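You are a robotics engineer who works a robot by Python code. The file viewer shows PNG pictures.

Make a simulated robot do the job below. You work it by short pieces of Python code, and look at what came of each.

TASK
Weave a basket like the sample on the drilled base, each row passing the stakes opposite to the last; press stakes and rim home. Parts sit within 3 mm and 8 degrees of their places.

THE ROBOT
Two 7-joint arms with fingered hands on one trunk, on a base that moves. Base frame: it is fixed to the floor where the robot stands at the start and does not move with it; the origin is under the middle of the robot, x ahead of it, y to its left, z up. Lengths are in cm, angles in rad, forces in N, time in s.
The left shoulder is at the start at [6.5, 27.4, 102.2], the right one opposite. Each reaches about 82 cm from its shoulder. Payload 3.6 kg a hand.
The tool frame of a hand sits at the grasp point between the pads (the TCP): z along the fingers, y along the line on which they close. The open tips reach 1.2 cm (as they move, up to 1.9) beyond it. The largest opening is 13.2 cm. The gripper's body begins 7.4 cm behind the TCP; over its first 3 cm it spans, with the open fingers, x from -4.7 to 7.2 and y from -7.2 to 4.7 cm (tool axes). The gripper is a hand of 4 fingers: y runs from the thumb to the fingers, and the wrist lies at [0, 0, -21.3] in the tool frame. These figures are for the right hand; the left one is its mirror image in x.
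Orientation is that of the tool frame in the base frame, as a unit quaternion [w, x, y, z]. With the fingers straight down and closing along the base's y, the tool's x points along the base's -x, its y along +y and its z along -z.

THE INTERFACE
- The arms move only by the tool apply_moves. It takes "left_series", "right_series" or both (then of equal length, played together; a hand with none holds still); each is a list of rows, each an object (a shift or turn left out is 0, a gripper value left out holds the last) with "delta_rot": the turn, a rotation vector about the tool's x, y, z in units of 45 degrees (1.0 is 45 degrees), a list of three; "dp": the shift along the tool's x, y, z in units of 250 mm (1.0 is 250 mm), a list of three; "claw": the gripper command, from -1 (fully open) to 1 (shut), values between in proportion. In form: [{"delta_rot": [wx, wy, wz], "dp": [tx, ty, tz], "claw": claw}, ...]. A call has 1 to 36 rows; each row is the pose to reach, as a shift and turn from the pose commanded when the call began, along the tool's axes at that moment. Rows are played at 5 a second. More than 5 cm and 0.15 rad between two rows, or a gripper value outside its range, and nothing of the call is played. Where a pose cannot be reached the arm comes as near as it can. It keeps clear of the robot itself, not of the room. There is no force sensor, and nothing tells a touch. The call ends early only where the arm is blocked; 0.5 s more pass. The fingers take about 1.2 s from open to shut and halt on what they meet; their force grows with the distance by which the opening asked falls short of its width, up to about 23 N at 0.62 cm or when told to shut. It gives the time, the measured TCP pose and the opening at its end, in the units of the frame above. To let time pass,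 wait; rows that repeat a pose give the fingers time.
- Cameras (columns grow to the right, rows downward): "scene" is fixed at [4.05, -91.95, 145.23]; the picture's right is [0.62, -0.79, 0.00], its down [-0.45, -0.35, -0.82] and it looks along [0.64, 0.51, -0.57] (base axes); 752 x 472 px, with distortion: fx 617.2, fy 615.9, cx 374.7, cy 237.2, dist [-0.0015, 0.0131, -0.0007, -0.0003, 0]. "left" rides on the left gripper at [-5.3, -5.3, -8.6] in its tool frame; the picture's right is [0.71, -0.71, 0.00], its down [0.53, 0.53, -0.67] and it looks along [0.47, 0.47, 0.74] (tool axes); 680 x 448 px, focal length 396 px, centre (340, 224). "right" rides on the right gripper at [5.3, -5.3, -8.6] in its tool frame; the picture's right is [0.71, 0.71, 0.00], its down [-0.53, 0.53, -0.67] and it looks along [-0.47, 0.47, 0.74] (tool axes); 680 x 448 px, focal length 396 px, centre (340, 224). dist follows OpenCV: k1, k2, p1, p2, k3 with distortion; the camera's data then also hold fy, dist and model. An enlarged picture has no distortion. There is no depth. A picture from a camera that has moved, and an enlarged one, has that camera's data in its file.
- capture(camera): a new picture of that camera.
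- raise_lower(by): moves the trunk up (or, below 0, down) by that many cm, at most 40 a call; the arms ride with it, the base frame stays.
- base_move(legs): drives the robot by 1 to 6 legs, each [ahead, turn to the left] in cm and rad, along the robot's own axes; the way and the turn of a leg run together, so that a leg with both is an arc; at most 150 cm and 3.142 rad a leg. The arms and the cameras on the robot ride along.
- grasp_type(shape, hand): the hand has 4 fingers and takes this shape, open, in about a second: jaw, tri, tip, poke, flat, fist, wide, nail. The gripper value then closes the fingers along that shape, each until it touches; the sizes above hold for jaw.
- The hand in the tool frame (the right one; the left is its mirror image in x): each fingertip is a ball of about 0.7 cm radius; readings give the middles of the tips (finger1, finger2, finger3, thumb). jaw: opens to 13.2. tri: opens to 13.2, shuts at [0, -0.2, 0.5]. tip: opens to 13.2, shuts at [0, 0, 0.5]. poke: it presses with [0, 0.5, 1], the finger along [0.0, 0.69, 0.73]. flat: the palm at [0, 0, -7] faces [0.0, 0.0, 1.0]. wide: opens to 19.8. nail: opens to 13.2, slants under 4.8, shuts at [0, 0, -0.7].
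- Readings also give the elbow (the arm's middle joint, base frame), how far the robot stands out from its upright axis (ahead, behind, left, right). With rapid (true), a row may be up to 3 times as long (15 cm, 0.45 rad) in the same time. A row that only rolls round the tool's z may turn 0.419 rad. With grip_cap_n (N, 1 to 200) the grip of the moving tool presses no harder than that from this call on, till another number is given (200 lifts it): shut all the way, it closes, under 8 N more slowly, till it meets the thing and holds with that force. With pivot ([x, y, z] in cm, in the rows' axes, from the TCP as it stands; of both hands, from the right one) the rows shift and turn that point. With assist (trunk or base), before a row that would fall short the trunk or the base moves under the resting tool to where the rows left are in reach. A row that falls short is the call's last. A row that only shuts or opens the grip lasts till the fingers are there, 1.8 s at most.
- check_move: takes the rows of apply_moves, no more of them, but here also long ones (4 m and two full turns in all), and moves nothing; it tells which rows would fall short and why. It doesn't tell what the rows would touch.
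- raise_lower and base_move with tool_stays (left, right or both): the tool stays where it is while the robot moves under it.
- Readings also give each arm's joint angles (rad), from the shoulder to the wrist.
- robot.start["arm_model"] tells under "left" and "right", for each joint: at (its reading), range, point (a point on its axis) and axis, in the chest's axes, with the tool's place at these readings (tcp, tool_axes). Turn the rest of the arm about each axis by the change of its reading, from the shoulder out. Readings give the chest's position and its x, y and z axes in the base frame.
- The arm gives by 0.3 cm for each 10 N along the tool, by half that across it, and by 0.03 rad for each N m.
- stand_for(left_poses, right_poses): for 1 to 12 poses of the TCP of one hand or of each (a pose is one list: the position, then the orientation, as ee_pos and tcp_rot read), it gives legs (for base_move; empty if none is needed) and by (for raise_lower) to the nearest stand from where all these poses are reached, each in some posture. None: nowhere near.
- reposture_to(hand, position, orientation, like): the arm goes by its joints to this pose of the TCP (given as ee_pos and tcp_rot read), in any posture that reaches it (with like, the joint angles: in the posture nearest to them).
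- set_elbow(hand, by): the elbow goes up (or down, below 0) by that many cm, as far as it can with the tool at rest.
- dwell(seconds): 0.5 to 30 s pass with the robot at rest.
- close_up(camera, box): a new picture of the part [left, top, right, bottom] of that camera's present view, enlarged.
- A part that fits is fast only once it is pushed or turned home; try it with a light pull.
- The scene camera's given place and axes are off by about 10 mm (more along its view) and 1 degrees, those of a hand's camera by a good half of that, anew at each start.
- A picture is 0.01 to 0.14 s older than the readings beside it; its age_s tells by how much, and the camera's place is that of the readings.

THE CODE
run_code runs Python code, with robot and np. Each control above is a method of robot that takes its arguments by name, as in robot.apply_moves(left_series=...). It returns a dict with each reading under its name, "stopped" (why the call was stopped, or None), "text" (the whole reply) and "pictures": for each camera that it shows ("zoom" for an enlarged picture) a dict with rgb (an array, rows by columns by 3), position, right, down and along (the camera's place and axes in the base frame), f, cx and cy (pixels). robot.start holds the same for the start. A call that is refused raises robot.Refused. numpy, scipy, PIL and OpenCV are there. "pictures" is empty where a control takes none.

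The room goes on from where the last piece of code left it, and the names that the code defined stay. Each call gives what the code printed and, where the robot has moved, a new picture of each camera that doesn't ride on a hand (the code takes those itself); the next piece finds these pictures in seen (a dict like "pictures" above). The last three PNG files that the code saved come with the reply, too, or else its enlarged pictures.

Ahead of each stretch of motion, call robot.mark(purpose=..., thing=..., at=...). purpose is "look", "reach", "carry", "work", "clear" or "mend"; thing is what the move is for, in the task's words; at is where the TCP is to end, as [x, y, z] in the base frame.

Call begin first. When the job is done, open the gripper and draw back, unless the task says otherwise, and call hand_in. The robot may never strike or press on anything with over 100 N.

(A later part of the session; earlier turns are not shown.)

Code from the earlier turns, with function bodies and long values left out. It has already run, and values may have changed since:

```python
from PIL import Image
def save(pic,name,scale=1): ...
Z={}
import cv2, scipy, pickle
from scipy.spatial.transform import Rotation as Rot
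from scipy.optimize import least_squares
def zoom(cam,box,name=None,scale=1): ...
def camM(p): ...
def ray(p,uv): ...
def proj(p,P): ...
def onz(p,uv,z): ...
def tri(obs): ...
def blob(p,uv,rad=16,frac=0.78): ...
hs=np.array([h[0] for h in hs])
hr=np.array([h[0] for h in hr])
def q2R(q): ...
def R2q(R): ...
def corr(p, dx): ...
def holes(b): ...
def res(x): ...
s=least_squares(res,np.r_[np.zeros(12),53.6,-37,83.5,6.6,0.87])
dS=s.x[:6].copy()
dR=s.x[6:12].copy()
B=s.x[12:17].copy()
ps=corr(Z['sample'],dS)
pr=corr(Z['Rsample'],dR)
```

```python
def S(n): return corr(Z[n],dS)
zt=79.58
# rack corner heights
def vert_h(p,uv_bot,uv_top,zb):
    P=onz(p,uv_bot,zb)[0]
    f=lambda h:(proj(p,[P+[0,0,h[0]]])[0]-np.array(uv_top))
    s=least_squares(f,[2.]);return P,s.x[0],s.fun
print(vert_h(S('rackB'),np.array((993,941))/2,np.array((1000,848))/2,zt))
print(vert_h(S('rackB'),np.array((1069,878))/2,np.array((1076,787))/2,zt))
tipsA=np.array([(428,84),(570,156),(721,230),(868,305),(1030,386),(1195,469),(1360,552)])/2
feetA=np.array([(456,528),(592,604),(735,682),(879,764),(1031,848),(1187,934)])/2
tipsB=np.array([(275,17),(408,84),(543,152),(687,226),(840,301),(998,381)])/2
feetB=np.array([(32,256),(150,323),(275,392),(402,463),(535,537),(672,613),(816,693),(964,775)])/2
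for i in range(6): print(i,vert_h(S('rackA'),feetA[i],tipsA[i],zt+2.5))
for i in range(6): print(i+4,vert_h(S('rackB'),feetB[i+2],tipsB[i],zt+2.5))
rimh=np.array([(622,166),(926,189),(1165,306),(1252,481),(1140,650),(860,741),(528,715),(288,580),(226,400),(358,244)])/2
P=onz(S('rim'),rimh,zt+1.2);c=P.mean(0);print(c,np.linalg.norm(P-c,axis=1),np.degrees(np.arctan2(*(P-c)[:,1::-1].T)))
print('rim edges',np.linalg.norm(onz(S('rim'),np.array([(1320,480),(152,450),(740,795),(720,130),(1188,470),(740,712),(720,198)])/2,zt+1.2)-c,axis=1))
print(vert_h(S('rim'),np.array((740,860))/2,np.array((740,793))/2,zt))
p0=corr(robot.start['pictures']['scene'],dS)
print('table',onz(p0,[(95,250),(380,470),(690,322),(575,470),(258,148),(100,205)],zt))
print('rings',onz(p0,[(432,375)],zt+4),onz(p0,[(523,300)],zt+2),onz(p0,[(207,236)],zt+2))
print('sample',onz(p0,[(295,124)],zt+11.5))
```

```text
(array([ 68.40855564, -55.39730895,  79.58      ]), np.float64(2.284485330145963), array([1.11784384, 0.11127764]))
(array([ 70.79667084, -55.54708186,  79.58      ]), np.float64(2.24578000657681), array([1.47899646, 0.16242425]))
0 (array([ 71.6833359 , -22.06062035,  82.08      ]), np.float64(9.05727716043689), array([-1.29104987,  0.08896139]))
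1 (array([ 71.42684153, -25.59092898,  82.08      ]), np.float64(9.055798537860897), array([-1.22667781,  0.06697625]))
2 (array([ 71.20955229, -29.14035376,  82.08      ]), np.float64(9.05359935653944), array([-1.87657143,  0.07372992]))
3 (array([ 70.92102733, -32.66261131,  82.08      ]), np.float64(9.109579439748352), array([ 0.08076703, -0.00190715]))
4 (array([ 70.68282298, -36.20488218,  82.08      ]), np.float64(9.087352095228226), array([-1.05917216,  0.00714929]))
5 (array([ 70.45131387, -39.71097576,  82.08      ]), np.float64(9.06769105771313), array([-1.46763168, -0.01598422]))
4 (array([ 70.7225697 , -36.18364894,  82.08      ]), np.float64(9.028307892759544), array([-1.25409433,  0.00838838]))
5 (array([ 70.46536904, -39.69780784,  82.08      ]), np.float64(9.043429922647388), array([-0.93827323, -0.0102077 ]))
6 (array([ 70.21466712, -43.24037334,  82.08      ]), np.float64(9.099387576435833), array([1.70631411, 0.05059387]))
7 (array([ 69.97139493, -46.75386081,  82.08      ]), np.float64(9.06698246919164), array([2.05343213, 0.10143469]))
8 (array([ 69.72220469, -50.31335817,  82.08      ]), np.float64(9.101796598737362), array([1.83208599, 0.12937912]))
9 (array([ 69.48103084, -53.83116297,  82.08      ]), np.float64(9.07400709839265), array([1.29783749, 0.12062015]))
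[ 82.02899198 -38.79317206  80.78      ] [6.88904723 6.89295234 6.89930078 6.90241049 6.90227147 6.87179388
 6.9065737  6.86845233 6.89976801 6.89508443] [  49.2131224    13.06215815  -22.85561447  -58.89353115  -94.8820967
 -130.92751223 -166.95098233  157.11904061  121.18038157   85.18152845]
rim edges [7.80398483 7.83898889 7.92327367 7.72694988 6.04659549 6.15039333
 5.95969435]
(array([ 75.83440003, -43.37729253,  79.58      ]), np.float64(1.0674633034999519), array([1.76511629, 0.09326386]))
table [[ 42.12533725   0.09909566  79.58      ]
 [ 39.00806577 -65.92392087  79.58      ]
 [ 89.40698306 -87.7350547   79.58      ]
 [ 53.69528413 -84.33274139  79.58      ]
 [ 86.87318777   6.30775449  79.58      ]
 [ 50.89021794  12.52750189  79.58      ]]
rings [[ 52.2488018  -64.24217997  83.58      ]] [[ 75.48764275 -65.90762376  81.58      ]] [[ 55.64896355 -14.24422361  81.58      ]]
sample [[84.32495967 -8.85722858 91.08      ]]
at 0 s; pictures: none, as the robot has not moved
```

```python
def Rdown(yaw):  # yaw in deg about base z from default
    return Rot.from_euler('z',yaw,degrees=True).as_matrix()@np.diag([-1.,1,-1])
def pose(p,yaw): return list(map(float,p))+list(map(float,R2q(Rdown(yaw))))
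def sf(ps):
    try:
        r=robot.stand_for(right_poses=ps); return r['text']
    except Exception as e: return str(e)
st=[(71.7,-22,90),(69.5,-53.8,90),(71.7,-22,96),(69.5,-53.8,96),(47.5,-37,90),(61,-37,90)]
for yaw in (0,45,-45,90):
    print(yaw,sf([pose(p,yaw) for p in st]))
    print(yaw,sf([pose(p,yaw) for p in st+[(52,-64,82),(75.5,-66,81),(55.6,-14,81),(82,-38.8,80.5),(54,-37,93)]]))
    print(yaw,sf([pose(p,yaw) for p in st+[(46,-64,82),(69,-66,81),(49,-14,81),(75,-38.8,80.5),(47,-37,93)]]))
```

```text
0 legs: [[0.0, -1.107], [16.77, 0.0], [0.0, 1.63]]
by: 0.0
0 legs: [[0.0, -1.326], [30.92, 0.0], [0.0, 2.374]]
by: -10.0
0 legs: [[0.0, -1.107], [16.77, 0.0], [0.0, 1.63]]
by: 0.0
45 legs: [[0.0, -1.107], [16.77, 0.0], [0.0, 1.63]]
by: 0.0
45 legs: [[0.0, -1.374], [38.24, 0.0], [0.0, 2.421]]
by: -10.0
45 legs: [[0.0, -1.107], [16.77, 0.0], [0.0, 1.63]]
by: 0.0
-45 legs: [[0.0, -1.107], [16.77, 0.0], [0.0, 1.63]]
by: 0.0
-45 legs: [[0.0, -1.374], [38.24, 0.0], [0.0, 2.421]]
by: -10.0
-45 legs: [[0.0, -1.107], [16.77, 0.0], [0.0, 1.63]]
by: 0.0
90 legs: [[0.0, -1.107], [16.77, 0.0], [0.0, 1.63]]
by: 0.0
90 legs: [[0.0, -1.326], [30.92, 0.0], [0.0, 2.374]]
by: -10.0
90 legs: [[0.0, -1.107], [16.77, 0.0], [0.0, 1.63]]
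by: 0.0
at 0 s; pictures: scene
```

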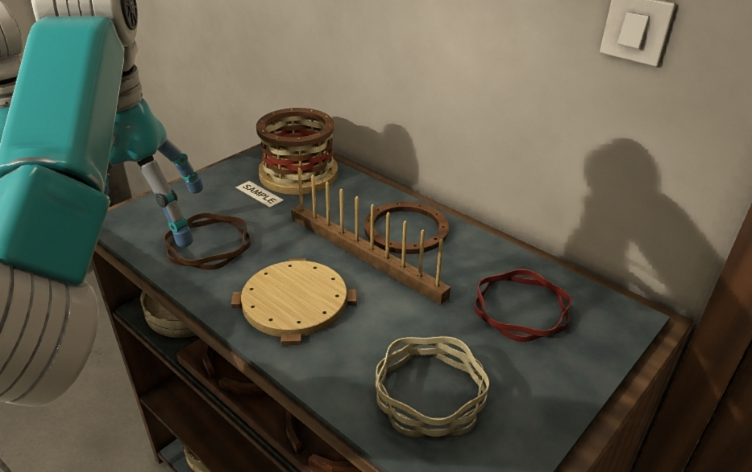

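```python
zoom('left',[260,0,580,230],'Lfoot',1.5);zoom('right',[330,0,620,290],'Rfoot',1.5)
pl=Z['Lfoot'];pr=corr(Z['Rfoot'],dR)
def grid_overlay(p,name,z,xs,ys,scale=1.5):
    im=cv2.resize(np.asarray(p['rgb']).copy(),None,fx=scale,fy=scale)
    for x in xs:
        for y in ys:
            u,v=(proj(p,[[x,y,z]])[0]+.5)*scale
            if 0<u<im.shape[1] and 0<v<im.shape[0]:
                cv2.circle(im,(int(u),int(v)),2,(0,255,0),-1);cv2.putText(im,f'{x},{y}',(int(u)+3,int(v)),0,0.35,(255,255,0),1)
    Image.fromarray(im).save(name)
grid_overlay(pl,'g1.png',10,range(-30,50,10),range(-40,50,10))
grid_overlay(pr,'g2.png',0,range(-30,60,10),range(-40,50,10))
```

```text
at 0 s; pictures: Rfoot.png, g1.png, g2.png
```

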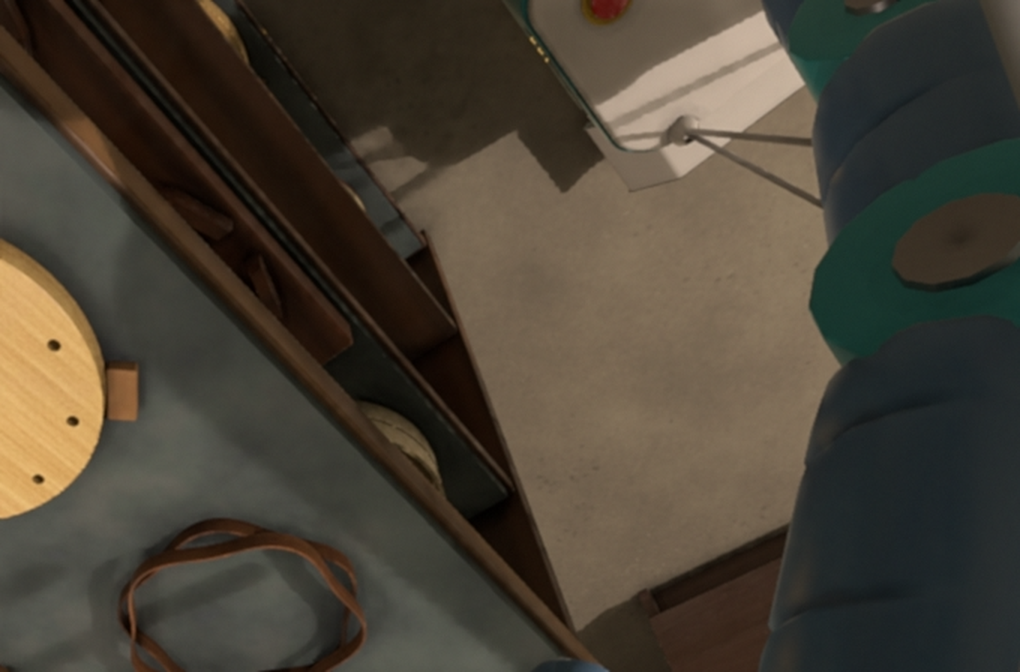

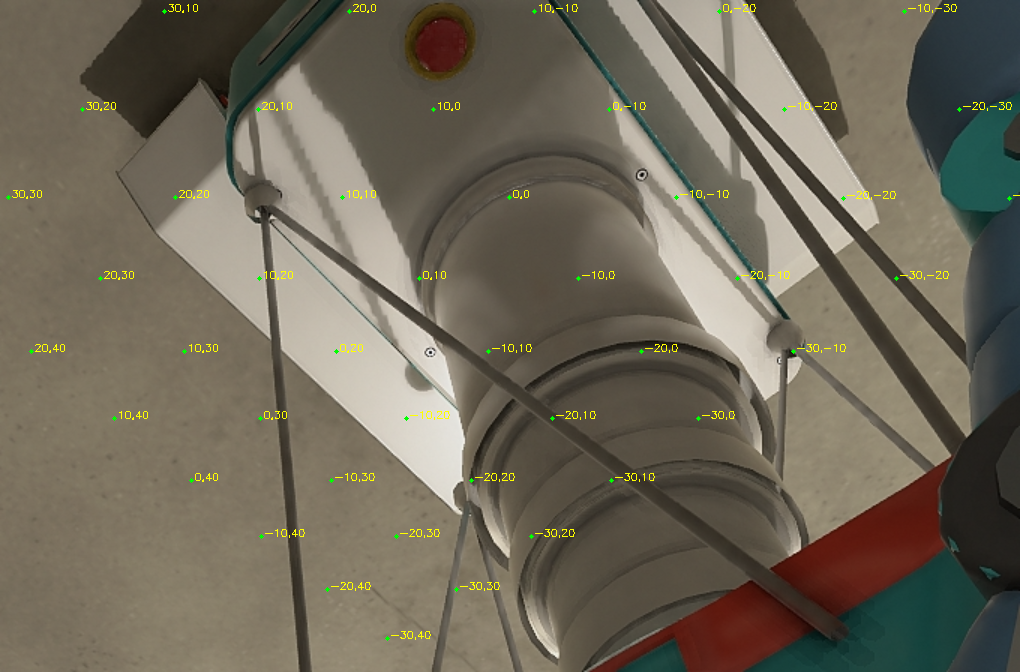

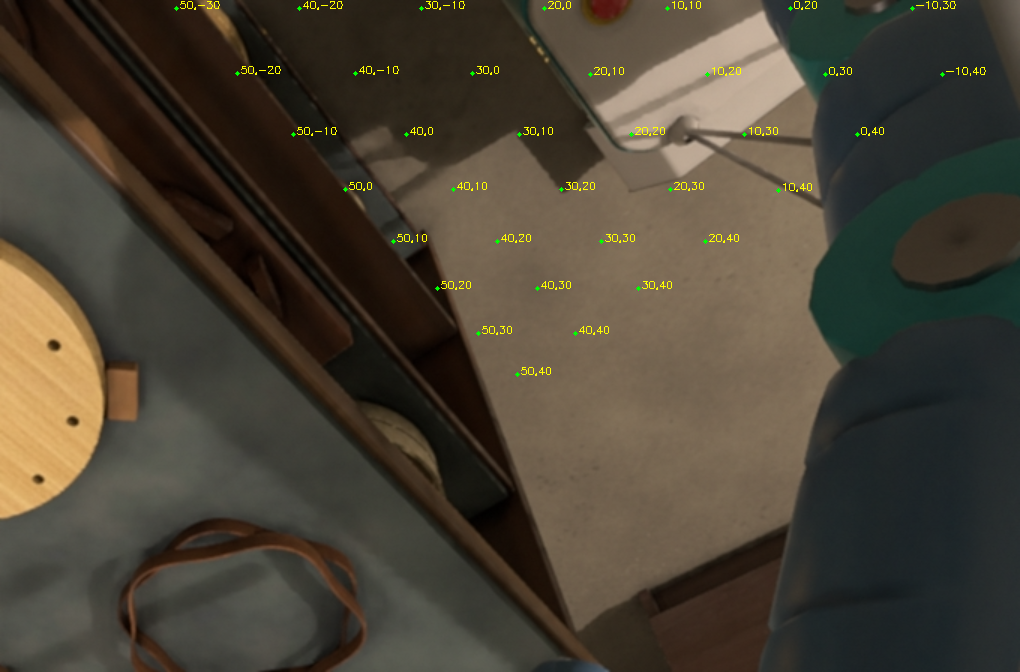

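```python
AM=robot.start['arm_model']['right']
at=np.array(AM['at']);pts=np.array(AM['point']);axs=np.array(AM['axis']);axs/=np.linalg.norm(axs,axis=1)[:,None];rng=np.array(AM['range'])
def fk(q,Cp,CR):
    R=np.eye(3);t=np.zeros(3);J=[]
    for i in range(7):
        J.append(R@pts[i]+t)
        Ri=Rot.from_rotvec(axs[i]*(q[i]-at[i])).as_matrix();ti=pts[i]-Ri@pts[i]
        t=R@ti+t;R=R@Ri
    p=R@np.array(AM['tcp'])+t;Rt=R@np.array(AM['tool_axes']).T
    return Cp+CR@p,CR@Rt,Cp+np.array(J)@CR.T
Cp0=np.array(robot.start['chest position']);CR0=np.array(robot.start['chest axes']).T
print(fk(np.array(robot.start['right_joint angles']),Cp0,CR0))
def chest(x,y,h,dz):
    Rz=Rot.from_euler('z',h).as_matrix();return np.array([x,y,dz])+Rz@(Cp0-[-.18,-.14,0]),Rz@CR0
def ik(p,R,Cp,CR,q0,elz=None):
    def f(q):
        a,b,J=fk(q,Cp,CR)
        r=[(a-p),30*Rot.from_matrix(b@R.T).as_rotvec(),0.02*(q-q0)]
        if elz is not None: r.append([0.02*(J[3][2]-elz)])
        return np.concatenate(r)
    s=least_squares(f,np.clip(q0,rng[:,0]+1e-3,rng[:,1]-1e-3),bounds=(rng[:,0],rng[:,1]))
    return s.x,np.linalg.norm(s.fun[:6]),fk(s.x,Cp,CR)[2]
cam=np.array([4.05,-91.95,145.23])
def losclear(J,T):
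    d=(T-cam);d/=np.linalg.norm(d)
    P=np.r_[np.linspace(J[1],J[3],8),np.linspace(J[3],J[5],8)]
    return np.linalg.norm(np.cross(P-cam,d),axis=1).min()
q0=np.array(robot.start['right_joint angles'])
T=[(71.7,-22,93),(69.5,-53.8,90),(47.5,-37,90),(54,-43.7,90),(61,-37,90),(49,-58,83),(70,-61,81),(55,-21,81),(82,-38.8,80.5)]
for stand in [(4,-10,0.785,0),(4,-10,0.785,10),(5,-8,0.6,0),(5,-8,0.6,10)]:
    Cp,CR=chest(*stand);print(stand,'shoulder',np.round(fk(q0,Cp,CR)[2][1],1))
    for t in T:
        q,e,J=ik(np.array(t,float),Rdown(0),Cp,CR,q0,elz=118+stand[3])
        print('  ',t,np.round(q,2),round(e,2),np.round(J[3]),round(losclear(J,np.array([t[0],t[1],82.])),1))
```

```text
(array([ 31.92194909, -38.71521094, 109.81523254]), array([[-1.00007701e+00,  1.18066495e-03, -4.24164769e-05],
       [ 1.20248912e-03,  9.99999250e-01,  3.47448474e-04],
       [ 4.28110236e-05,  3.71917670e-04, -1.00007765e+00]]), array([[  4.343496  , -21.480014  ,  99.686707  ],
       [  5.85368477, -27.20004803, 103.06504671],
       [  7.05794418, -35.693752  , 106.79380529],
       [ 12.01357353, -54.47538251, 117.19459883],
       [ 19.07823511, -50.92257966, 122.75517199],
       [ 31.92068372, -38.7247367 , 131.10979858],
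       [ 31.92218948, -38.72227367, 125.60227204]]))
(4, -10, 0.785, 0) shoulder [ 27.4 -24.9 103.1]
   (71.7, -22, 93) [ 2.7   1.83 -2.57  1.6  -1.24  1.57  2.45] 0.0 [ 51. -42. 113.] 10.3
   (69.5, -53.8, 90) [ 0.76  2.34 -1.44  1.29 -0.73  1.27  1.41] 0.0 [ 42. -47. 118.] 20.7
   (47.5, -37, 90) [ 2.    2.57 -1.57  2.44 -1.2   1.91  2.66] 5.41 [ 36. -55. 105.] 3.1
   (54, -43.7, 90) [ 1.64  2.57 -1.57  2.03 -1.26  1.69  2.16] 5.14 [ 34. -54. 110.] 8.7
   (61, -37, 90) [ 1.09  2.51 -1.28  2.04 -1.04  1.29  2.14] 0.0 [ 36. -50. 118.] 13.7
   (49, -58, 83) [-0.76  2.54 -1.53  1.96  1.02  1.01 -0.18] 0.0 [ 51. -33. 118.] 14.8
   (70, -61, 81) [ 0.19  2.11 -1.46  1.04 -0.18  1.08  0.98] 0.0 [ 48. -46. 113.] 15.3
   (55, -21, 81) [ 0.41  2.23 -0.59  2.37 -1.24  0.97  2.89] 0.0 [ 46. -44. 118.] 10.8
   (82, -38.8, 80.5) [ 1.95  1.7  -2.57  0.97 -0.8   1.2   1.67] 0.0 [ 54. -39. 110.] 15.4
(4, -10, 0.785, 10) shoulder [ 27.4 -24.9 113.1]
   (71.7, -22, 93) [ 2.41  1.81 -2.57  1.69 -1.25  1.25  2.46] 0.0 [ 52. -42. 122.] 17.9
   (69.5, -53.8, 90) [ 0.23  2.23 -1.33  1.37 -0.37  0.92  1.23] 0.0 [ 47. -45. 126.] 22.5
   (47.5, -37, 90) [ 0.92  2.57 -1.57  2.51 -1.38  0.82  2.43] 3.26 [ 35. -49. 130.] 22.4
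   (54, -43.7, 90) [ 0.68  2.57 -1.57  2.19 -0.96  0.69  1.84] 1.51 [ 36. -46. 132.] 21.7
   (61, -37, 90) [ 0.89  2.39 -1.43  2.1  -1.14  0.92  2.18] 0.0 [ 40. -48. 128.] 22.3
   (49, -58, 83) [ 1.    2.56 -2.24  1.92 -0.85  0.56  1.27] 0.0 [ 33. -51. 128.] 14.8
   (70, -61, 81) [ 1.25  1.9  -2.57  0.97 -0.17  0.92  0.94] 0.01 [ 50. -46. 118.] 15.3
   (55, -21, 81) [ 2.1   1.93 -2.57  2.3  -1.71  0.96  3.  ] 1.31 [ 51. -45. 119.] 15.9
   (82, -38.8, 80.5) [ 1.57  1.54 -2.57  0.92 -0.44  0.96  1.51] 0.01 [ 57. -36. 116.] 16.4
(5, -8, 0.6, 0) shoulder [ 25.3 -26.9 103.1]
   (71.7, -22, 93) [ 2.41  1.5  -2.4   1.5  -1.02  1.39  2.34] 0.0 [ 49. -40. 118.] 14.1
   (69.5, -53.8, 90) [ 0.12  2.24 -0.76  1.21 -0.64  1.28  1.42] 0.0 [ 42. -48. 117.] 20.4
   (47.5, -37, 90) [ 1.56  2.57 -1.36  2.46 -1.14  1.51  2.4 ] 0.02 [ 26. -56. 112.] 5.5
   (54, -43.7, 90) [ 1.12  2.55 -1.28  2.13 -1.05  1.29  2.01] 0.0 [ 28. -53. 118.] 14.6
   (61, -37, 90) [ 0.8   2.29 -0.89  1.97 -1.02  1.29  2.19] 0.0 [ 37. -51. 118.] 12.7
   (49, -58, 83) [ 0.35  2.57 -1.57  1.91 -0.35  0.72  0.98] 1.36 [ 34. -46. 124.] 14.6
   (70, -61, 81) [-0.85  2.2  -0.4   0.91 -0.08  1.13  1.01] 0.0 [ 47. -46. 112.] 15.3
   (55, -21, 81) [ 2.47  1.72 -2.57  2.29 -1.42  1.12  2.95] 0.0 [ 47. -46. 114.] 9.3
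   (82, -38.8, 80.5) [ 1.85  1.38 -2.57  0.83 -0.58  1.2   1.59] 0.0 [ 54. -38. 110.] 15.5
(5, -8, 0.6, 10) shoulder [ 25.3 -26.9 113.1]
   (71.7, -22, 93) [ 2.28  1.42 -2.57  1.58 -0.98  1.07  2.33] 0.0 [ 51. -38. 127.] 21.5
   (69.5, -53.8, 90) [-0.57  2.31 -0.54  1.26 -0.18  0.95  1.19] 0.0 [ 46. -44. 126.] 22.5
   (47.5, -37, 90) [ 1.97  2.57 -2.03  2.51 -1.58  1.49  2.48] 0.26 [ 28. -58. 114.] 5.0
   (54, -43.7, 90) [ 0.95  2.43 -1.46  2.2  -1.2   0.92  2.08] 0.0 [ 32. -53. 128.] 20.7
   (61, -37, 90) [ 0.36  2.24 -0.78  2.02 -1.07  0.92  2.21] 0.0 [ 40. -49. 128.] 21.6
   (49, -58, 83) [ 0.83  2.4  -1.92  1.95 -0.9   0.57  1.4 ] 0.0 [ 33. -53. 128.] 14.8
   (70, -61, 81) [ 1.48  1.74 -2.57  0.93 -0.39  0.95  1.09] 0.01 [ 48. -48. 117.] 15.3
   (55, -21, 81) [ 0.38  1.44 -0.46  2.24 -1.79  1.48  3.  ] 0.07 [ 48. -49. 105.] 5.4
   (82, -38.8, 80.5) [ 1.58  1.26 -2.57  0.76 -0.36  1.03  1.5 ] 0.01 [ 56. -36. 114.] 16.4
at 0 s; pictures: none, as the robot has not moved
```

```python
print(tri([(pl,np.array((117,174))/1.5),(pr,np.array((628,190))/1.5)]),tri([(pl,np.array((157,234))/1.5),(pr,np.array((675,179))/1.5)]),tri([(pl,np.array((200,79))/1.5),(pr,np.array((585,128))/1.5)]))
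print('shelf foot',onz(pr,np.array([(427,231),(420,245),(300,85),(240,5)])/1.5,0),onz(pr,np.array([(420,245),(300,85),(240,5)])/1.5,4))
print('top edge',onz(pr,np.array([(2,28),(300,345),(583,637)])/1.5,zt))
cur_p=np.array(robot.start['right_ee_pos']);cur_R=q2R(robot.start['right_tcp_rot'])
def row(p,R,p0,R0,claw=None):
    d={'dp':list(map(float,R0.T@(np.array(p)-p0)/25)),'delta_rot':list(map(float,Rot.from_matrix(R0.T@R).as_rotvec()/(np.pi/4)))}
    if claw is not None:d['claw']=float(claw)
    return d
for x in (62,65,67,69,72,75,78):
    r=robot.check_move(right_series=[row((x,-28,80.5),Rdown(0),cur_p,cur_R)]);print(x,r['text'])
```

```text
(array([23.86253288, 23.94459017,  4.04083751]), [np.float64(0.13629065834033652), np.float64(0.13629065834032775)]) (array([19.24161794, 23.26834599,  9.98154448]), [np.float64(0.31604475283933886), np.float64(0.3160447528393416)]) (array([23.88844893, 12.93317022,  4.66456163]), [np.float64(0.05062477820849055), np.float64(0.0506247782084989)])
shelf foot [[ 4.58749716e+01  1.22385899e+01  0.00000000e+00]
 [ 4.77608983e+01  1.31774025e+01 -1.42108547e-14]
 [ 4.55305059e+01 -1.36223438e+01  0.00000000e+00]
 [ 4.45889038e+01 -2.49363616e+01  0.00000000e+00]] [[ 47.04829505  11.23865058   4.        ]
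 [ 44.89346575 -14.65315157   4.        ]
 [ 43.98376396 -25.58386359   4.        ]]
top edge [[ 39.51036452 -43.66308565  79.58      ]
 [ 40.77480249 -25.37964253  79.58      ]
 [ 42.33680821   3.11665214  79.58      ]]
62 every row is in reach
right fingertips at the last pose, as now bent (base frame): [[54.8, -27.9, 80.2], [62.0, -20.7, 80.2], [69.2, -27.9, 80.2], [62.0, -35.2, 80.2]]
65 every row is in reach
right fingertips at the last pose, as now bent (base frame): [[57.8, -27.9, 80.2], [65.0, -20.7, 80.2], [72.2, -27.9, 80.2], [65.0, -35.2, 80.2]]
67 every row is in reach
right fingertips at the last pose, as now bent (base frame): [[59.8, -27.9, 80.2], [67.0, -20.7, 80.2], [74.2, -27.9, 80.2], [67.0, -35.2, 80.2]]
69 right hand would fall short: row 1 (row 1: the arm is stretched; short by 2.7 cm and 0.0 rad; no clear posture reaches the last pose from here; it does with the base 10.0 cm ahead and 0.0 to the left; it does with the tool turned by [0.367, -0.367, 0.0] rad about the base axes; with assist the robot looks for a place from which the rows are in reach)
right fingertips at the last pose, as now bent (base frame): [[61.8, -27.9, 80.2], [69.0, -20.7, 80.2], [76.2, -27.9, 80.2], [69.0, -35.2, 80.2]]
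72 right hand would fall short: row 1 (row 1: the arm is stretched; short by 6.6 cm and 0.0 rad; no clear posture reaches the last pose from here; it does with the base 10.0 cm ahead and 0.0 to the left; it does with the tool turned by [0.0, -0.524, 0.0] rad about the base axes; with assist the robot looks for a place from which the rows are in reach)
right fingertips at the last pose, as now bent (base frame): [[64.8, -27.9, 80.2], [72.0, -20.7, 80.2], [79.2, -27.9, 80.2], [72.0, -35.2, 80.2]]
75 right hand would fall short: row 1 (row 1: the arm is stretched; short by 10.3 cm and 0.0 rad; no clear posture reaches the last pose from here; it does with the base 20.0 cm ahead and 0.0 to the left; with assist the robot looks for a place from which the rows are in reach)
right fingertips at the last pose, as now bent (base frame): [[67.8, -27.9, 80.2], [75.0, -20.7, 80.2], [82.2, -27.9, 80.2], [75.0, -35.2, 80.2]]
78 right hand would fall short: row 1 (row 1: the arm is stretched; short by 13.9 cm and 0.0 rad; no clear posture reaches the last pose from here; it does with the base 20.0 cm ahead and 0.0 to the left; with assist the robot looks for a place from which the rows are in reach)
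right fingertips at the last pose, as now bent (base frame): [[70.8, -27.9, 80.2], [78.0, -20.7, 80.2], [85.2, -27.9, 80.2], [78.0, -35.2, 80.2]]
at 0 s; pictures: scene
```

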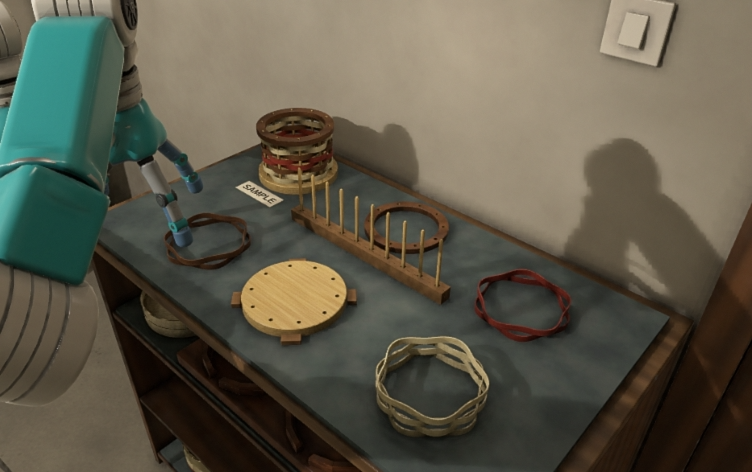

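```python
def simlegs(legs,s=(-.18,-.14,0.002)):
    x,y,h=s;mx=-99
    for a,t in legs:
        for i in range(50):
            h+=t/100;x+=a/50*np.cos(h);y+=a/50*np.sin(h);h+=t/100
            for cx,cy in((24.5,24),(24.5,-24)):
                X=x+cx*np.cos(h)-cy*np.sin(h);Y=y+cx*np.sin(h)+cy*np.cos(h)
                mx=max(mx,X-(45+0.07*Y))
    return np.round([x,y,h,mx],2)
for legs in ([[0,-1.0],[11,0],[3.4,1.35]],[[0,-1.05],[10,0],[4.2,1.4]],[[0,-1.0],[12,0],[0,1.35],[2.8,0]]): print(legs,simlegs(legs))
T=[(71.7,-22,96),(69.5,-53.8,90),(47.5,-37,90),(47.5,-37,94),(54,-43.7,90),(54,-30,90),(61,-37,90),(49,-58,83),(70,-61,81),(55,-21,81),(82,-38.8,80.5)]
Cp,CR=chest(9,-9.5,0.35,0);print(np.round(fk(q0,Cp,CR)[2][1],1))
for yaw in (0,-45,-90):
  print(yaw)
  for t in T:
    q,e,J=ik(np.array(t,float),Rdown(yaw),Cp,CR,q0,elz=120)
    print('  ',t,np.round(q,2),round(e,2),np.round(J[3]),round(losclear(J,np.array([t[0],t[1],82.])),1))
```

```text
[[0, -1.0], [11, 0], [3.4, 1.35]] [  8.77 -10.38   0.35  -3.25]
[[0, -1.05], [10, 0], [4.2, 1.4]] [  8.45 -10.12   0.35  -3.59]
[[0, -1.0], [12, 0], [0, 1.35], [2.8, 0]] [ 8.95 -9.26  0.35 -3.14]
[ 23.9 -32.9 103.1]
0
   (71.7, -22, 96) [ 2.28  1.1  -2.17  1.34 -0.87  1.41  2.34] 0.0 [ 49. -40. 120.] 14.2
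   (69.5, -53.8, 90) [ 2.45  1.7  -2.57  1.34 -1.1   1.41  1.76] 0.0 [ 41. -57. 115.] 14.6
   (47.5, -37, 90) [ 0.68  2.32 -0.46  2.44 -0.95  1.21  2.49] 0.0 [ 29. -58. 120.] 9.7
   (47.5, -37, 94) [ 0.77  2.34 -0.41  2.37 -0.85  1.35  2.46] 0.0 [ 28. -58. 120.] 9.4
   (54, -43.7, 90) [ 0.58  2.32 -0.58  2.16 -0.96  1.21  2.17] 0.0 [ 30. -57. 120.] 12.1
   (54, -30, 90) [ 2.75  1.58 -2.57  2.24 -1.13  1.24  2.71] 0.0 [ 40. -54. 120.] 10.3
   (61, -37, 90) [ 2.66  1.68 -2.57  1.96 -1.17  1.35  2.4 ] 0.0 [ 40. -56. 117.] 9.3
   (49, -58, 83) [ 0.81  2.46 -1.32  2.1  -1.03  0.95  1.68] 0.0 [ 25. -58. 120.] 14.2
   (70, -61, 81) [ 2.07  1.66 -2.57  1.16 -0.91  1.17  1.48] 0.0 [ 43. -56. 112.] 13.9
   (55, -21, 81) [ 2.32  1.18 -2.36  2.18 -1.22  0.88  2.97] 0.0 [ 48. -43. 120.] 10.8
   (82, -38.8, 80.5) [ 1.89  1.   -2.57  0.79 -0.47  1.2   1.65] 0.01 [ 54. -40. 110.] 15.1
-45
   (71.7, -22, 96) [ 2.42  1.   -2.46  1.33 -0.66  1.3   3.  ] 0.0 [ 48. -38. 123.] 17.1
   (69.5, -53.8, 90) [ 2.45  1.7  -2.57  1.34 -1.1   1.41  2.54] 0.0 [ 41. -57. 115.] 14.6
   (47.5, -37, 90) [ 0.46  2.57 -0.42  2.4  -0.75  1.    3.  ] 1.04 [ 27. -52. 125.] 16.3
   (47.5, -37, 94) [ 0.57  2.57 -0.39  2.34 -0.69  1.16  3.  ] 0.75 [ 25. -53. 125.] 15.8
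   (54, -43.7, 90) [ 0.58  2.32 -0.58  2.16 -0.96  1.21  2.96] 0.0 [ 30. -57. 120.] 12.1
   (54, -30, 90) [ 2.61  1.5  -2.57  1.93 -0.89  1.26  3.  ] 8.59 [ 42. -52. 120.] 11.6
   (61, -37, 90) [ 2.61  1.64 -2.57  1.83 -1.07  1.34  3.  ] 3.2 [ 41. -55. 117.] 10.4
   (49, -58, 83) [ 0.8   2.46 -1.32  2.1  -1.03  0.95  2.46] 0.0 [ 25. -58. 120.] 14.2
   (70, -61, 81) [ 2.07  1.66 -2.57  1.16 -0.91  1.17  2.26] 0.0 [ 43. -56. 112.] 13.9
   (55, -21, 81) [ 2.35  1.04 -2.57  1.88 -0.63  0.84  3.  ] 8.62 [ 49. -39. 121.] 12.1
   (82, -38.8, 80.5) [ 1.89  1.   -2.57  0.79 -0.47  1.2   2.44] 0.01 [ 54. -40. 110.] 15.1
-90
   (71.7, -22, 96) [ 1.92  0.63 -2.57  0.03 -0.34  1.98  3.  ] 12.49 [ 55. -28. 109.] 15.1
   (69.5, -53.8, 90) [ 2.23  1.54 -2.57  1.01 -0.82  1.45  3.  ] 4.67 [ 45. -53. 115.] 16.9
   (47.5, -37, 90) [ 0.26  2.57 -0.69  2.2  -0.38  0.84  3.  ] 11.78 [ 30. -51. 125.] 16.2
   (47.5, -37, 94) [ 0.35  2.57 -0.68  2.1  -0.39  1.04  3.  ] 12.96 [ 29. -52. 125.] 16.1
   (54, -43.7, 90) [ 0.14  2.57 -0.63  1.96 -0.41  0.95  3.  ] 7.02 [ 32. -51. 125.] 18.2
   (54, -30, 90) [ 2.28  1.43 -2.57  1.5  -0.53  1.26  3.  ] 22.03 [ 46. -50. 117.] 10.9
   (61, -37, 90) [ 2.26  1.43 -2.57  1.25 -0.62  1.4   3.  ] 16.19 [ 46. -50. 116.] 13.3
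   (49, -58, 83) [ 0.35  2.56 -1.11  2.09 -0.69  0.74  3.  ] 0.0 [ 28. -53. 124.] 14.8
   (70, -61, 81) [ 2.04  1.64 -2.57  1.11 -0.86  1.18  3.  ] 0.59 [ 44. -56. 112.] 13.9
   (55, -21, 81) [ 2.05  1.15 -2.57  1.88 -0.13  0.42  3.  ] 20.02 [ 52. -43. 114.] 8.4
   (82, -38.8, 80.5) [ 1.56  0.79 -2.57  0.03 -0.24  1.6   3.  ] 2.4 [ 56. -36.  99.] 12.7
at 0 s; pictures: none, as the robot has not moved
```

```python
robot.mark(purpose='reach',thing='stakes',at=[52.5,-35,109.6])
r=robot.base_move(legs=[[0,-1.0],[11,0],[3.4,1.35]]);print(r['text'])
last=r
R1=robot.capture(camera='right')['pictures']['right'];save(R1,'R1.png',1.5)
```

```text
clock: 7.7
left_ee_pos: [44.24, -7.73, 100.09]
left_tcp_rot: [-0.001, -0.157, 0.988, 0.0]
left_grip_width: 13.19
left_shape: jaw
left_fingertips: [[-7.27, 0.07, 0.51], [-0.02, 7.23, 0.45], [7.32, 0.0, 0.5], [0.0, -7.29, 0.53]]
left_joint angles: [2.014, 0.311, -0.986, 1.485, -1.271, 1.859, 0.126]
left_elbow: [36.13, 18.64, 112.53]
right_ee_pos: [51.59, -39.1, 109.55]
right_tcp_rot: [-0.001, -0.158, 0.987, 0.0]
right_grip_width: 13.21
right_shape: jaw
right_fingertips: [[7.26, -0.04, 0.48], [-0.02, 7.18, 0.51], [-7.13, -0.02, 0.4], [0.03, -7.26, 0.49]]
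right_joint angles: [2.552, 1.719, -1.71, 1.887, -0.902, 2.011, 2.334]
right_elbow: [37.46, -60.21, 117.17]
trunk travel left (down, up): [-27.5, 40.1]
robot x, y, heading: [9.15, -12.43, 0.317]
stands out: [42.9, 25.7, 34.6, 61.8]
chest position: [11.41, -11.59, 99.86]
chest axes: [[0.9441, 0.3086, -0.1159], [-0.3107, 0.9505, 0.0], [0.1102, 0.036, 0.9933]]
at 8 s; pictures: scene, R1.png
```

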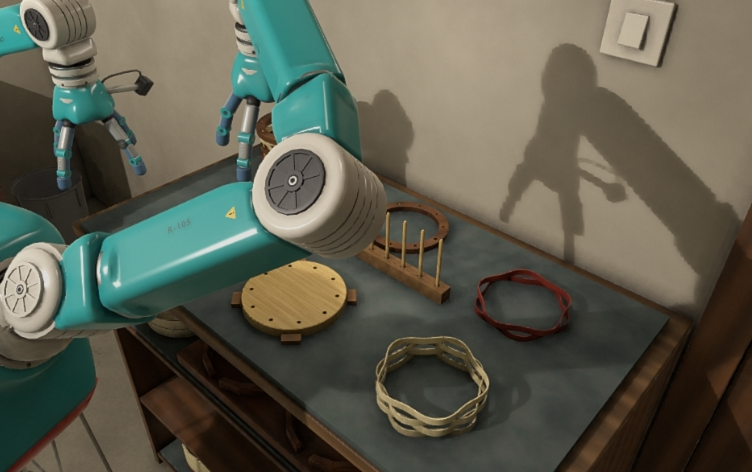

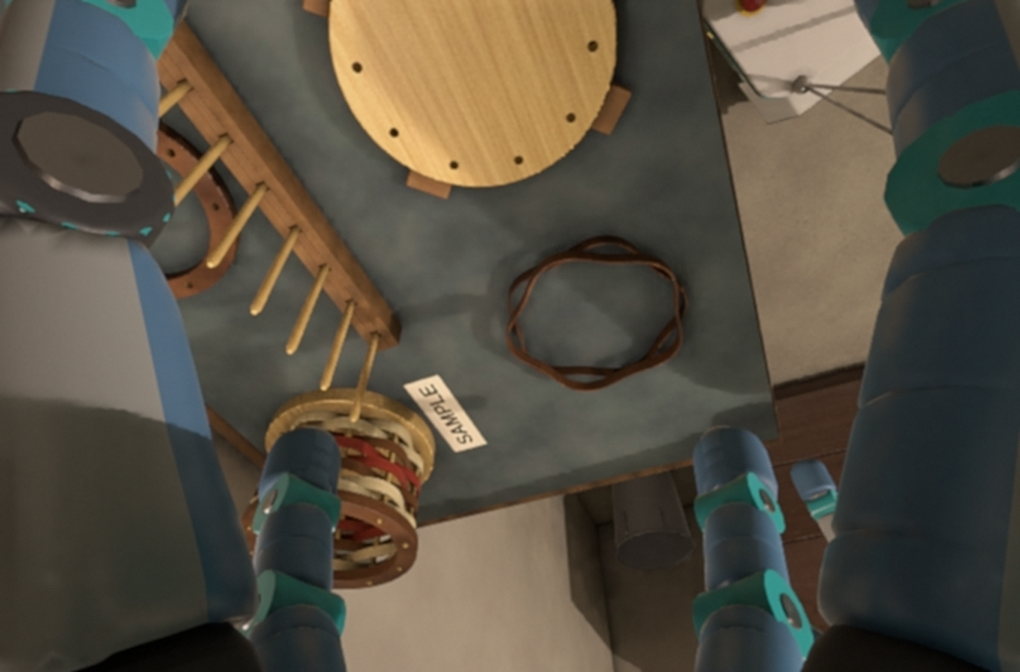

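```python
zoom('right',[215,0,420,135],'R1base',1.5);zoom('right',[125,160,335,305],'R1rack',2);zoom('right',[325,145,475,270],'R1brown',1.5)
```

```text
at 8 s; pictures: R1base.png, R1rack.png, R1brown.png
```

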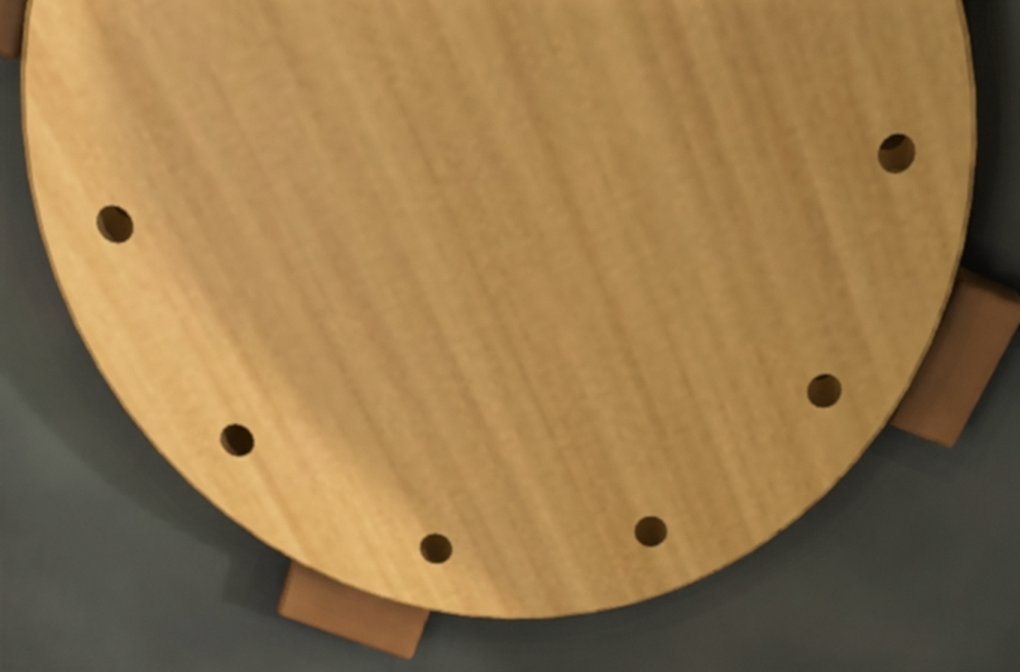

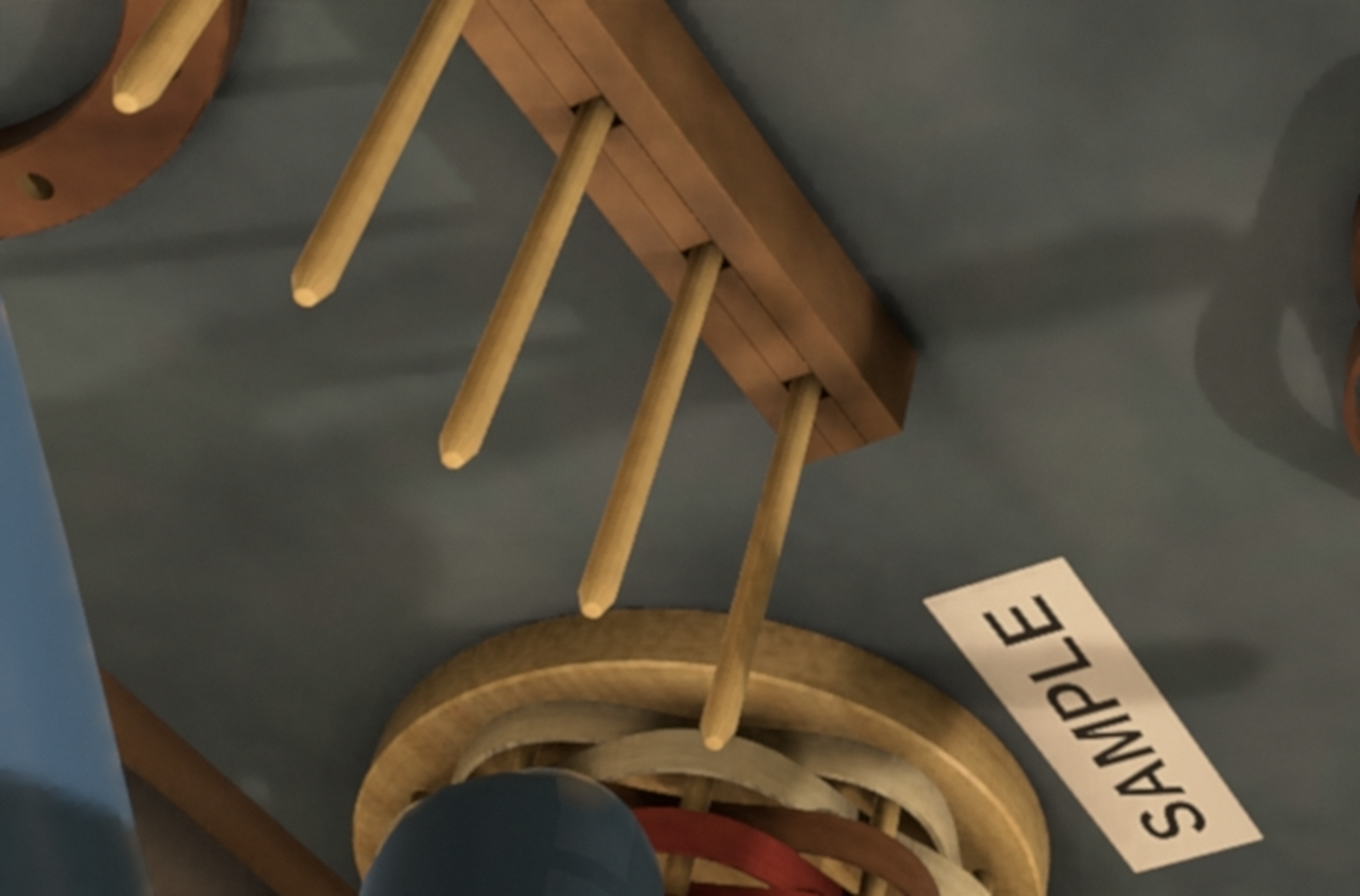

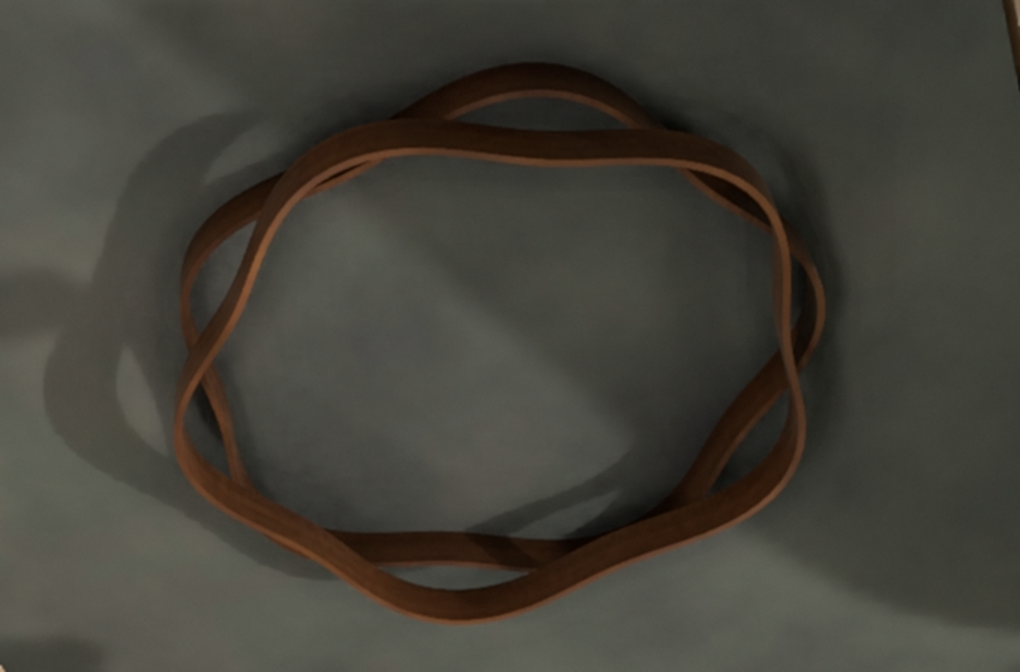

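```python
OBS=[]  # (pic, cam, viewid, pointname, uv, sigma)
def add(name,cam,vid,pts_,sig=0.7):
    p={k:v for k,v in Z[name].items() if k!='rgb'}
    for k,uv in pts_.items(): OBS.append((p,cam,vid,k,np.array(uv,float),sig))
add('base','s',None,{f'h{i}':hs[i]+.5 for i in range(10)},0.3)
add('Rbase','r',0,{f'h{i}':hr[i]+.5 for i in range(10)},0.3)
add('sample','s',None,{'l0':(142,363),'l1':(195,338),'l2':(331,412),'l3':(277,440)},1)
add('Rsample','r',0,{'l0':(790/1.5,375/1.5),'l1':(751/1.5,393/1.5),'l2':(627/1.5,321/1.5),'l3':(667/1.5,298/1.5)},1)
add('R1rack','r',1,{'l0':(1264/2,838/2),'l1':(1137/2,872/2),'l2':(923/2,601/2),'l3':(1062/2,556/2),'t0':(714/2,742/2),'t1':(593/2,609/2),'t2':(453/2,459/2),'t3':(306/2,296/2),'t4':(126/2,102/2)},0.7)
add('rackA','s',None,{f't{i}':tipsA[i] for i in range(7)});add('rackB','s',None,{f't{i+4}':tipsB[i] for i in range(6)})
add('rim','s',None,{f'm{i}':rimh[i] for i in (0,1,2,3,4,5,6,9)})
def addholes(name,vid,idx,rad=20,cam='r',frac=0.72):
    p=corr(Z[name],dR if cam=='r' else dS);uv=proj(p,holes(B));d={}
    for i in idx:
        try: d[f'h{i}']=blob(Z[name],uv[i],rad,frac)[0]+.5
        except Exception as e: print('fail',i)
    print({k:np.round(v-uv[int(k[1:])],1) for k,v in d.items()});add(name,cam,vid,d,0.4)
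p=corr(Z['R1base'],dR);print(np.round(proj(p,holes(B))*1.5))
add('R1base','r',1,{f'h{i}':blob(Z['R1base'],np.array(uv)/1.5,20,0.72)[0]+.5 for i,uv in {2:(115,223),1:(237,439),0:(436,548),9:(650,531),8:(823,390),7:(896,153)}.items()},0.4)
RIM=np.array([82,-38.8,80.7,0.858]);TIP={f't{i}':np.array([71.7-.245*i,-22.06-3.53*i,91.15]) for i in range(10)}
LAB=np.array([72.08,-2.79,75.47,-3.13,74.83,-13.9,71.3,-13.63,79.58])
VIEW={}
def BA(verbose=True,sp=0.06,sr=0.0015):
    global dS,dR,B,RIM,TIP,LAB,zt,VIEW
    vids=sorted({o[2] for o in OBS if o[2] is not None})
    x0=np.r_[dS,dR,B,RIM,LAB,np.array([TIP[f't{i}'] for i in range(10)]).ravel(),np.zeros(6*len(vids))]
    groups={}
    for o in OBS: groups.setdefault(id(o[0]),[]).append(o)
    def unpack(x):
        P={f'h{i}':h for i,h in enumerate(holes(x[12:17]))}
        P.update({f'm{i}':h for i,h in enumerate(holes([x[17],x[18],x[19],x[15],x[20]]))})
        for i in range(4):P[f'l{i}']=np.array([x[21+2*i],x[22+2*i],x[29]])
        for i in range(10):P[f't{i}']=x[30+3*i:33+3*i]
        return P
    def f(x):
        P=unpack(x);r=[]
        for g in groups.values():
            p,cam,vid=g[0][:3]
            d=x[:6] if cam=='s' else x[6:12]+x[60+6*vids.index(vid):66+6*vids.index(vid)]
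            r.append(((proj(corr(p,d),[P[o[3]] for o in g])-[o[4] for o in g])/np.array([o[5] for o in g])[:,None]).ravel())
        tz=x[32:60:3]
        r+=[x[:3]/np.array([.7,.7,1.2]),x[3:6]/0.012,x[6:9]/0.4,x[9:12]/0.007,(tz-tz.mean())/0.015,(x[60:].reshape(-1,6)/np.r_[[sp]*3,[sr]*3]).ravel()]
        return np.concatenate(r)
    s=least_squares(f,x0,x_scale='jac');x=s.x
    sd=np.sqrt(np.diag(np.linalg.inv(s.jac.T@s.jac)))
    dS,dR,B,RIM,LAB=x[:6],x[6:12],x[12:17],x[17:21],x[21:30];zt=x[29]
    TIP={f't{i}':x[30+3*i:33+3*i] for i in range(10)};VIEW={v:x[60+6*i:66+6*i] for i,v in enumerate(vids)}
    if verbose:
        np.set_printoptions(suppress=True,linewidth=160)
        print('rms',np.sqrt(np.mean(s.fun**2)),'max',np.abs(s.fun).max())
        print('dS',dS.round(4),sd[:6].round(4));print('dR',dR.round(4),sd[6:12].round(4));print('B',B.round(3),sd[12:17].round(3));print('RIM',RIM.round(3),'zt',zt.round(3))
        print(x[30:60].reshape(-1,3).round(2),sd[30:33].round(3));print({k:v.round(4) for k,v in VIEW.items()})
BA()
```

```text
[[ 463.  553.]
 [ 265.  445.]
 [ 146.  230.]
 [ 164.  -36.]
 [ 345. -241.]
 [ 620. -270.]
 [ 847. -104.]
 [ 926.  158.]
 [ 852.  395.]
 [ 677.  535.]]
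rms 0.2812062906931742 max 1.2695173578512835
dS [-0.006  -0.3643 -1.2228 -0.0152  0.0102 -0.0067] [0.4497 0.3656 0.6148 0.0009 0.0034 0.0025]
dR [-0.2021  0.0938  0.3187  0.0021 -0.0042  0.0018] [0.2776 0.3275 0.3512 0.0015 0.0031 0.0033]
B [ 55.209 -36.768  80.957   6.993   0.867] [0.287 0.304 0.426 0.044 0.004]
RIM [ 83.026 -39.073  80.405   0.852] zt 79.122
[[ 72.79 -21.99  90.8 ]
 [ 72.51 -25.56  90.8 ]
 [ 72.27 -29.18  90.8 ]
 [ 71.98 -32.64  90.8 ]
 [ 71.73 -36.31  90.8 ]
 [ 71.44 -39.89  90.8 ]
 [ 71.18 -43.35  90.8 ]
 [ 70.85 -46.94  90.8 ]
 [ 70.63 -50.53  90.8 ]
 [ 70.34 -54.14  90.8 ]] [0.349 0.308 0.403]
{0: array([-0.0194, -0.0108, -0.0031,  0.0006, -0.0005,  0.0004]), 1: array([ 0.0148,  0.013 ,  0.0103, -0.0005,  0.0003, -0.0003])}
at 8 s; pictures: none, as the robot has not moved
```

```python
from scipy.spatial.transform import Slerp
CMD={'p':np.array(last['right_ee_pos'],float),'R':q2R(last['right_tcp_rot']),'c':-1.0}
def meas(r=None):
    r=r or last; return np.array(r['right_ee_pos'],float),q2R(r['right_tcp_rot'])
def plan(wps,v=3.6,w=0.13,blend=2.0,nmin=2):
    """wps: list of (p,R,claw); corners are rounded; eased in and out."""
    P=[CMD['p']]+[np.array(x[0],float) for x in wps];Rs=[CMD['R']];C=[CMD['c']]
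    for x in wps:
        Rs.append(Rs[-1] if x[1] is None else x[1]);C.append(C[-1] if x[2] is None else x[2])
    sp=[(x[3] if len(x)>3 else v) for x in wps]
    T=[0]
    for i in range(len(wps)):
        T.append(T[-1]+max(np.linalg.norm(P[i+1]-P[i])/sp[i],Rot.from_matrix(Rs[i].T@Rs[i+1]).magnitude()/w,abs(C[i+1]-C[i])/0.33,1e-3))
    T=np.array(T);sl=Slerp(T,Rot.from_matrix(Rs));P=np.array(P)
    n=max(nmin,int(np.ceil(T[-1]+blend)));k=(T[-1]+blend)/n
    out=[]
    for j in range(1,n+1):
        ts=np.clip(j*k-np.linspace(0,blend,21),0,T[-1])
        p=np.array([np.interp(ts,T,P[:,a]).mean() for a in range(3)]);R=sl(ts).mean().as_matrix();c=np.interp(ts,T,C).mean()
        out.append((p,R,float(np.clip(c,-1,1))))
    return out
def rows_of(path): return [row(p,R,CMD['p'],CMD['R'],c) for p,R,c in path]
def play(path,quiet=False,**kw):
    global last
    for i in range(0,len(path),36):
        ch=path[i:i+36]
        last=robot.apply_moves(right_series=rows_of(ch),**kw)
        CMD['p'],CMD['R'],CMD['c']=ch[-1][0].copy(),ch[-1][1].copy(),ch[-1][2]
        if last['stopped']: print('STOPPED',last['stopped']);print(last['text']);raise RuntimeError('stopped')
    if not quiet: rep()
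    return last
def rep():
    p,R=meas()
    print('t',last['clock'],'tcp',p,'err',(p-CMD['p']).round(2),'rot err',Rot.from_matrix(R@CMD['R'].T).as_rotvec().round(4),'w',last['right_grip_width'],'elb',last['right_elbow'],'q',np.round(last['right_joint angles'],2))
def go(wps,quiet=False,kw={},**k): return play(plan(wps,**k),quiet,**kw)
def chk(path):
    step=max(1,int(np.ceil(len(path)/36)));t=robot.check_move(right_series=rows_of(path[::-1][::step][::-1]))['text'];print(t);return t.startswith('every row')
def claw(wd,mx=13.2): return 1-2*wd/mx
def cap(name,scale=1.5):
    p=robot.capture(camera='right')['pictures']['right'];Z[name]=p;save(p,name+'.png',scale);return p
def zoomat(cam,P,half,name,scale=1.5):
    """enlarge round the world point(s) P"""
    p=robot.capture(camera=cam)['pictures'][cam];pc=corr(p,dS if cam=='scene' else dR)
    uv=proj(pc,P);lo=uv.min(0)-half;hi=uv.max(0)+half;H,W=p['rgb'].shape[:2]
    box=[max(0,lo[0]),max(0,lo[1]),min(W,hi[0]),min(H,hi[1])]
    return zoom(cam,box,name,scale)
YS=90
path=plan([((70.3,-54.1,96.5),Rdown(YS),claw(6))]);print(len(path));chk(path)
```

```text
12
every row is in reach
right fingertips at the last pose, as now bent (base frame): [[70.2, -61.3, 96.2], [63.0, -54.1, 96.2], [70.2, -46.9, 96.2], [77.5, -54.1, 96.2]]
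at 8 s; pictures: scene
```

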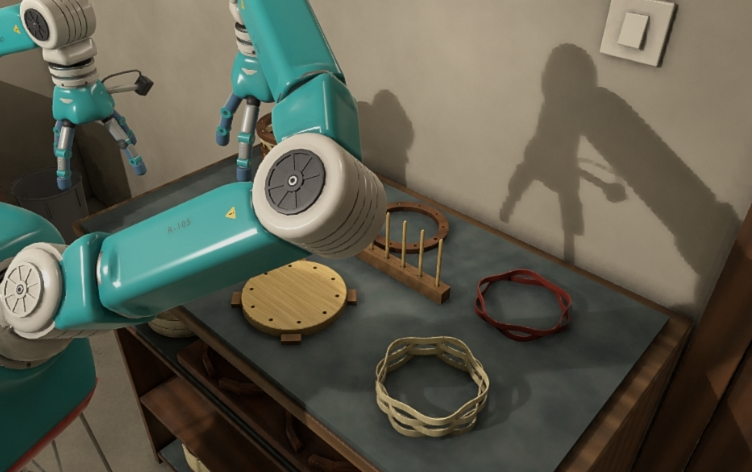

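```python
robot.mark(purpose='reach',thing='stake 1',at=[70.3,-54.1,89.6])
play(path);print(last['right_fingertips']);cap('R2')
zoom('scene',[370,130,520,300],'S2',1.5)
```

```text
t 11.2 tcp [ 70.37 -54.07  96.83] err [0.07 0.03 0.33] rot err [ 0.0014  0.0014 -0.0057] w 5.97 elb [42.16, -58.96, 113.62] q [ 2.08  1.64 -1.88  1.24 -1.21  1.69  0.28]
[[3.73, 0.03, 0.52], [0.03, 3.69, 0.46], [-3.68, 0.0, 0.57], [-0.08, -3.74, 0.48]]
at 11 s; pictures: scene, R2.png, S2.png
```

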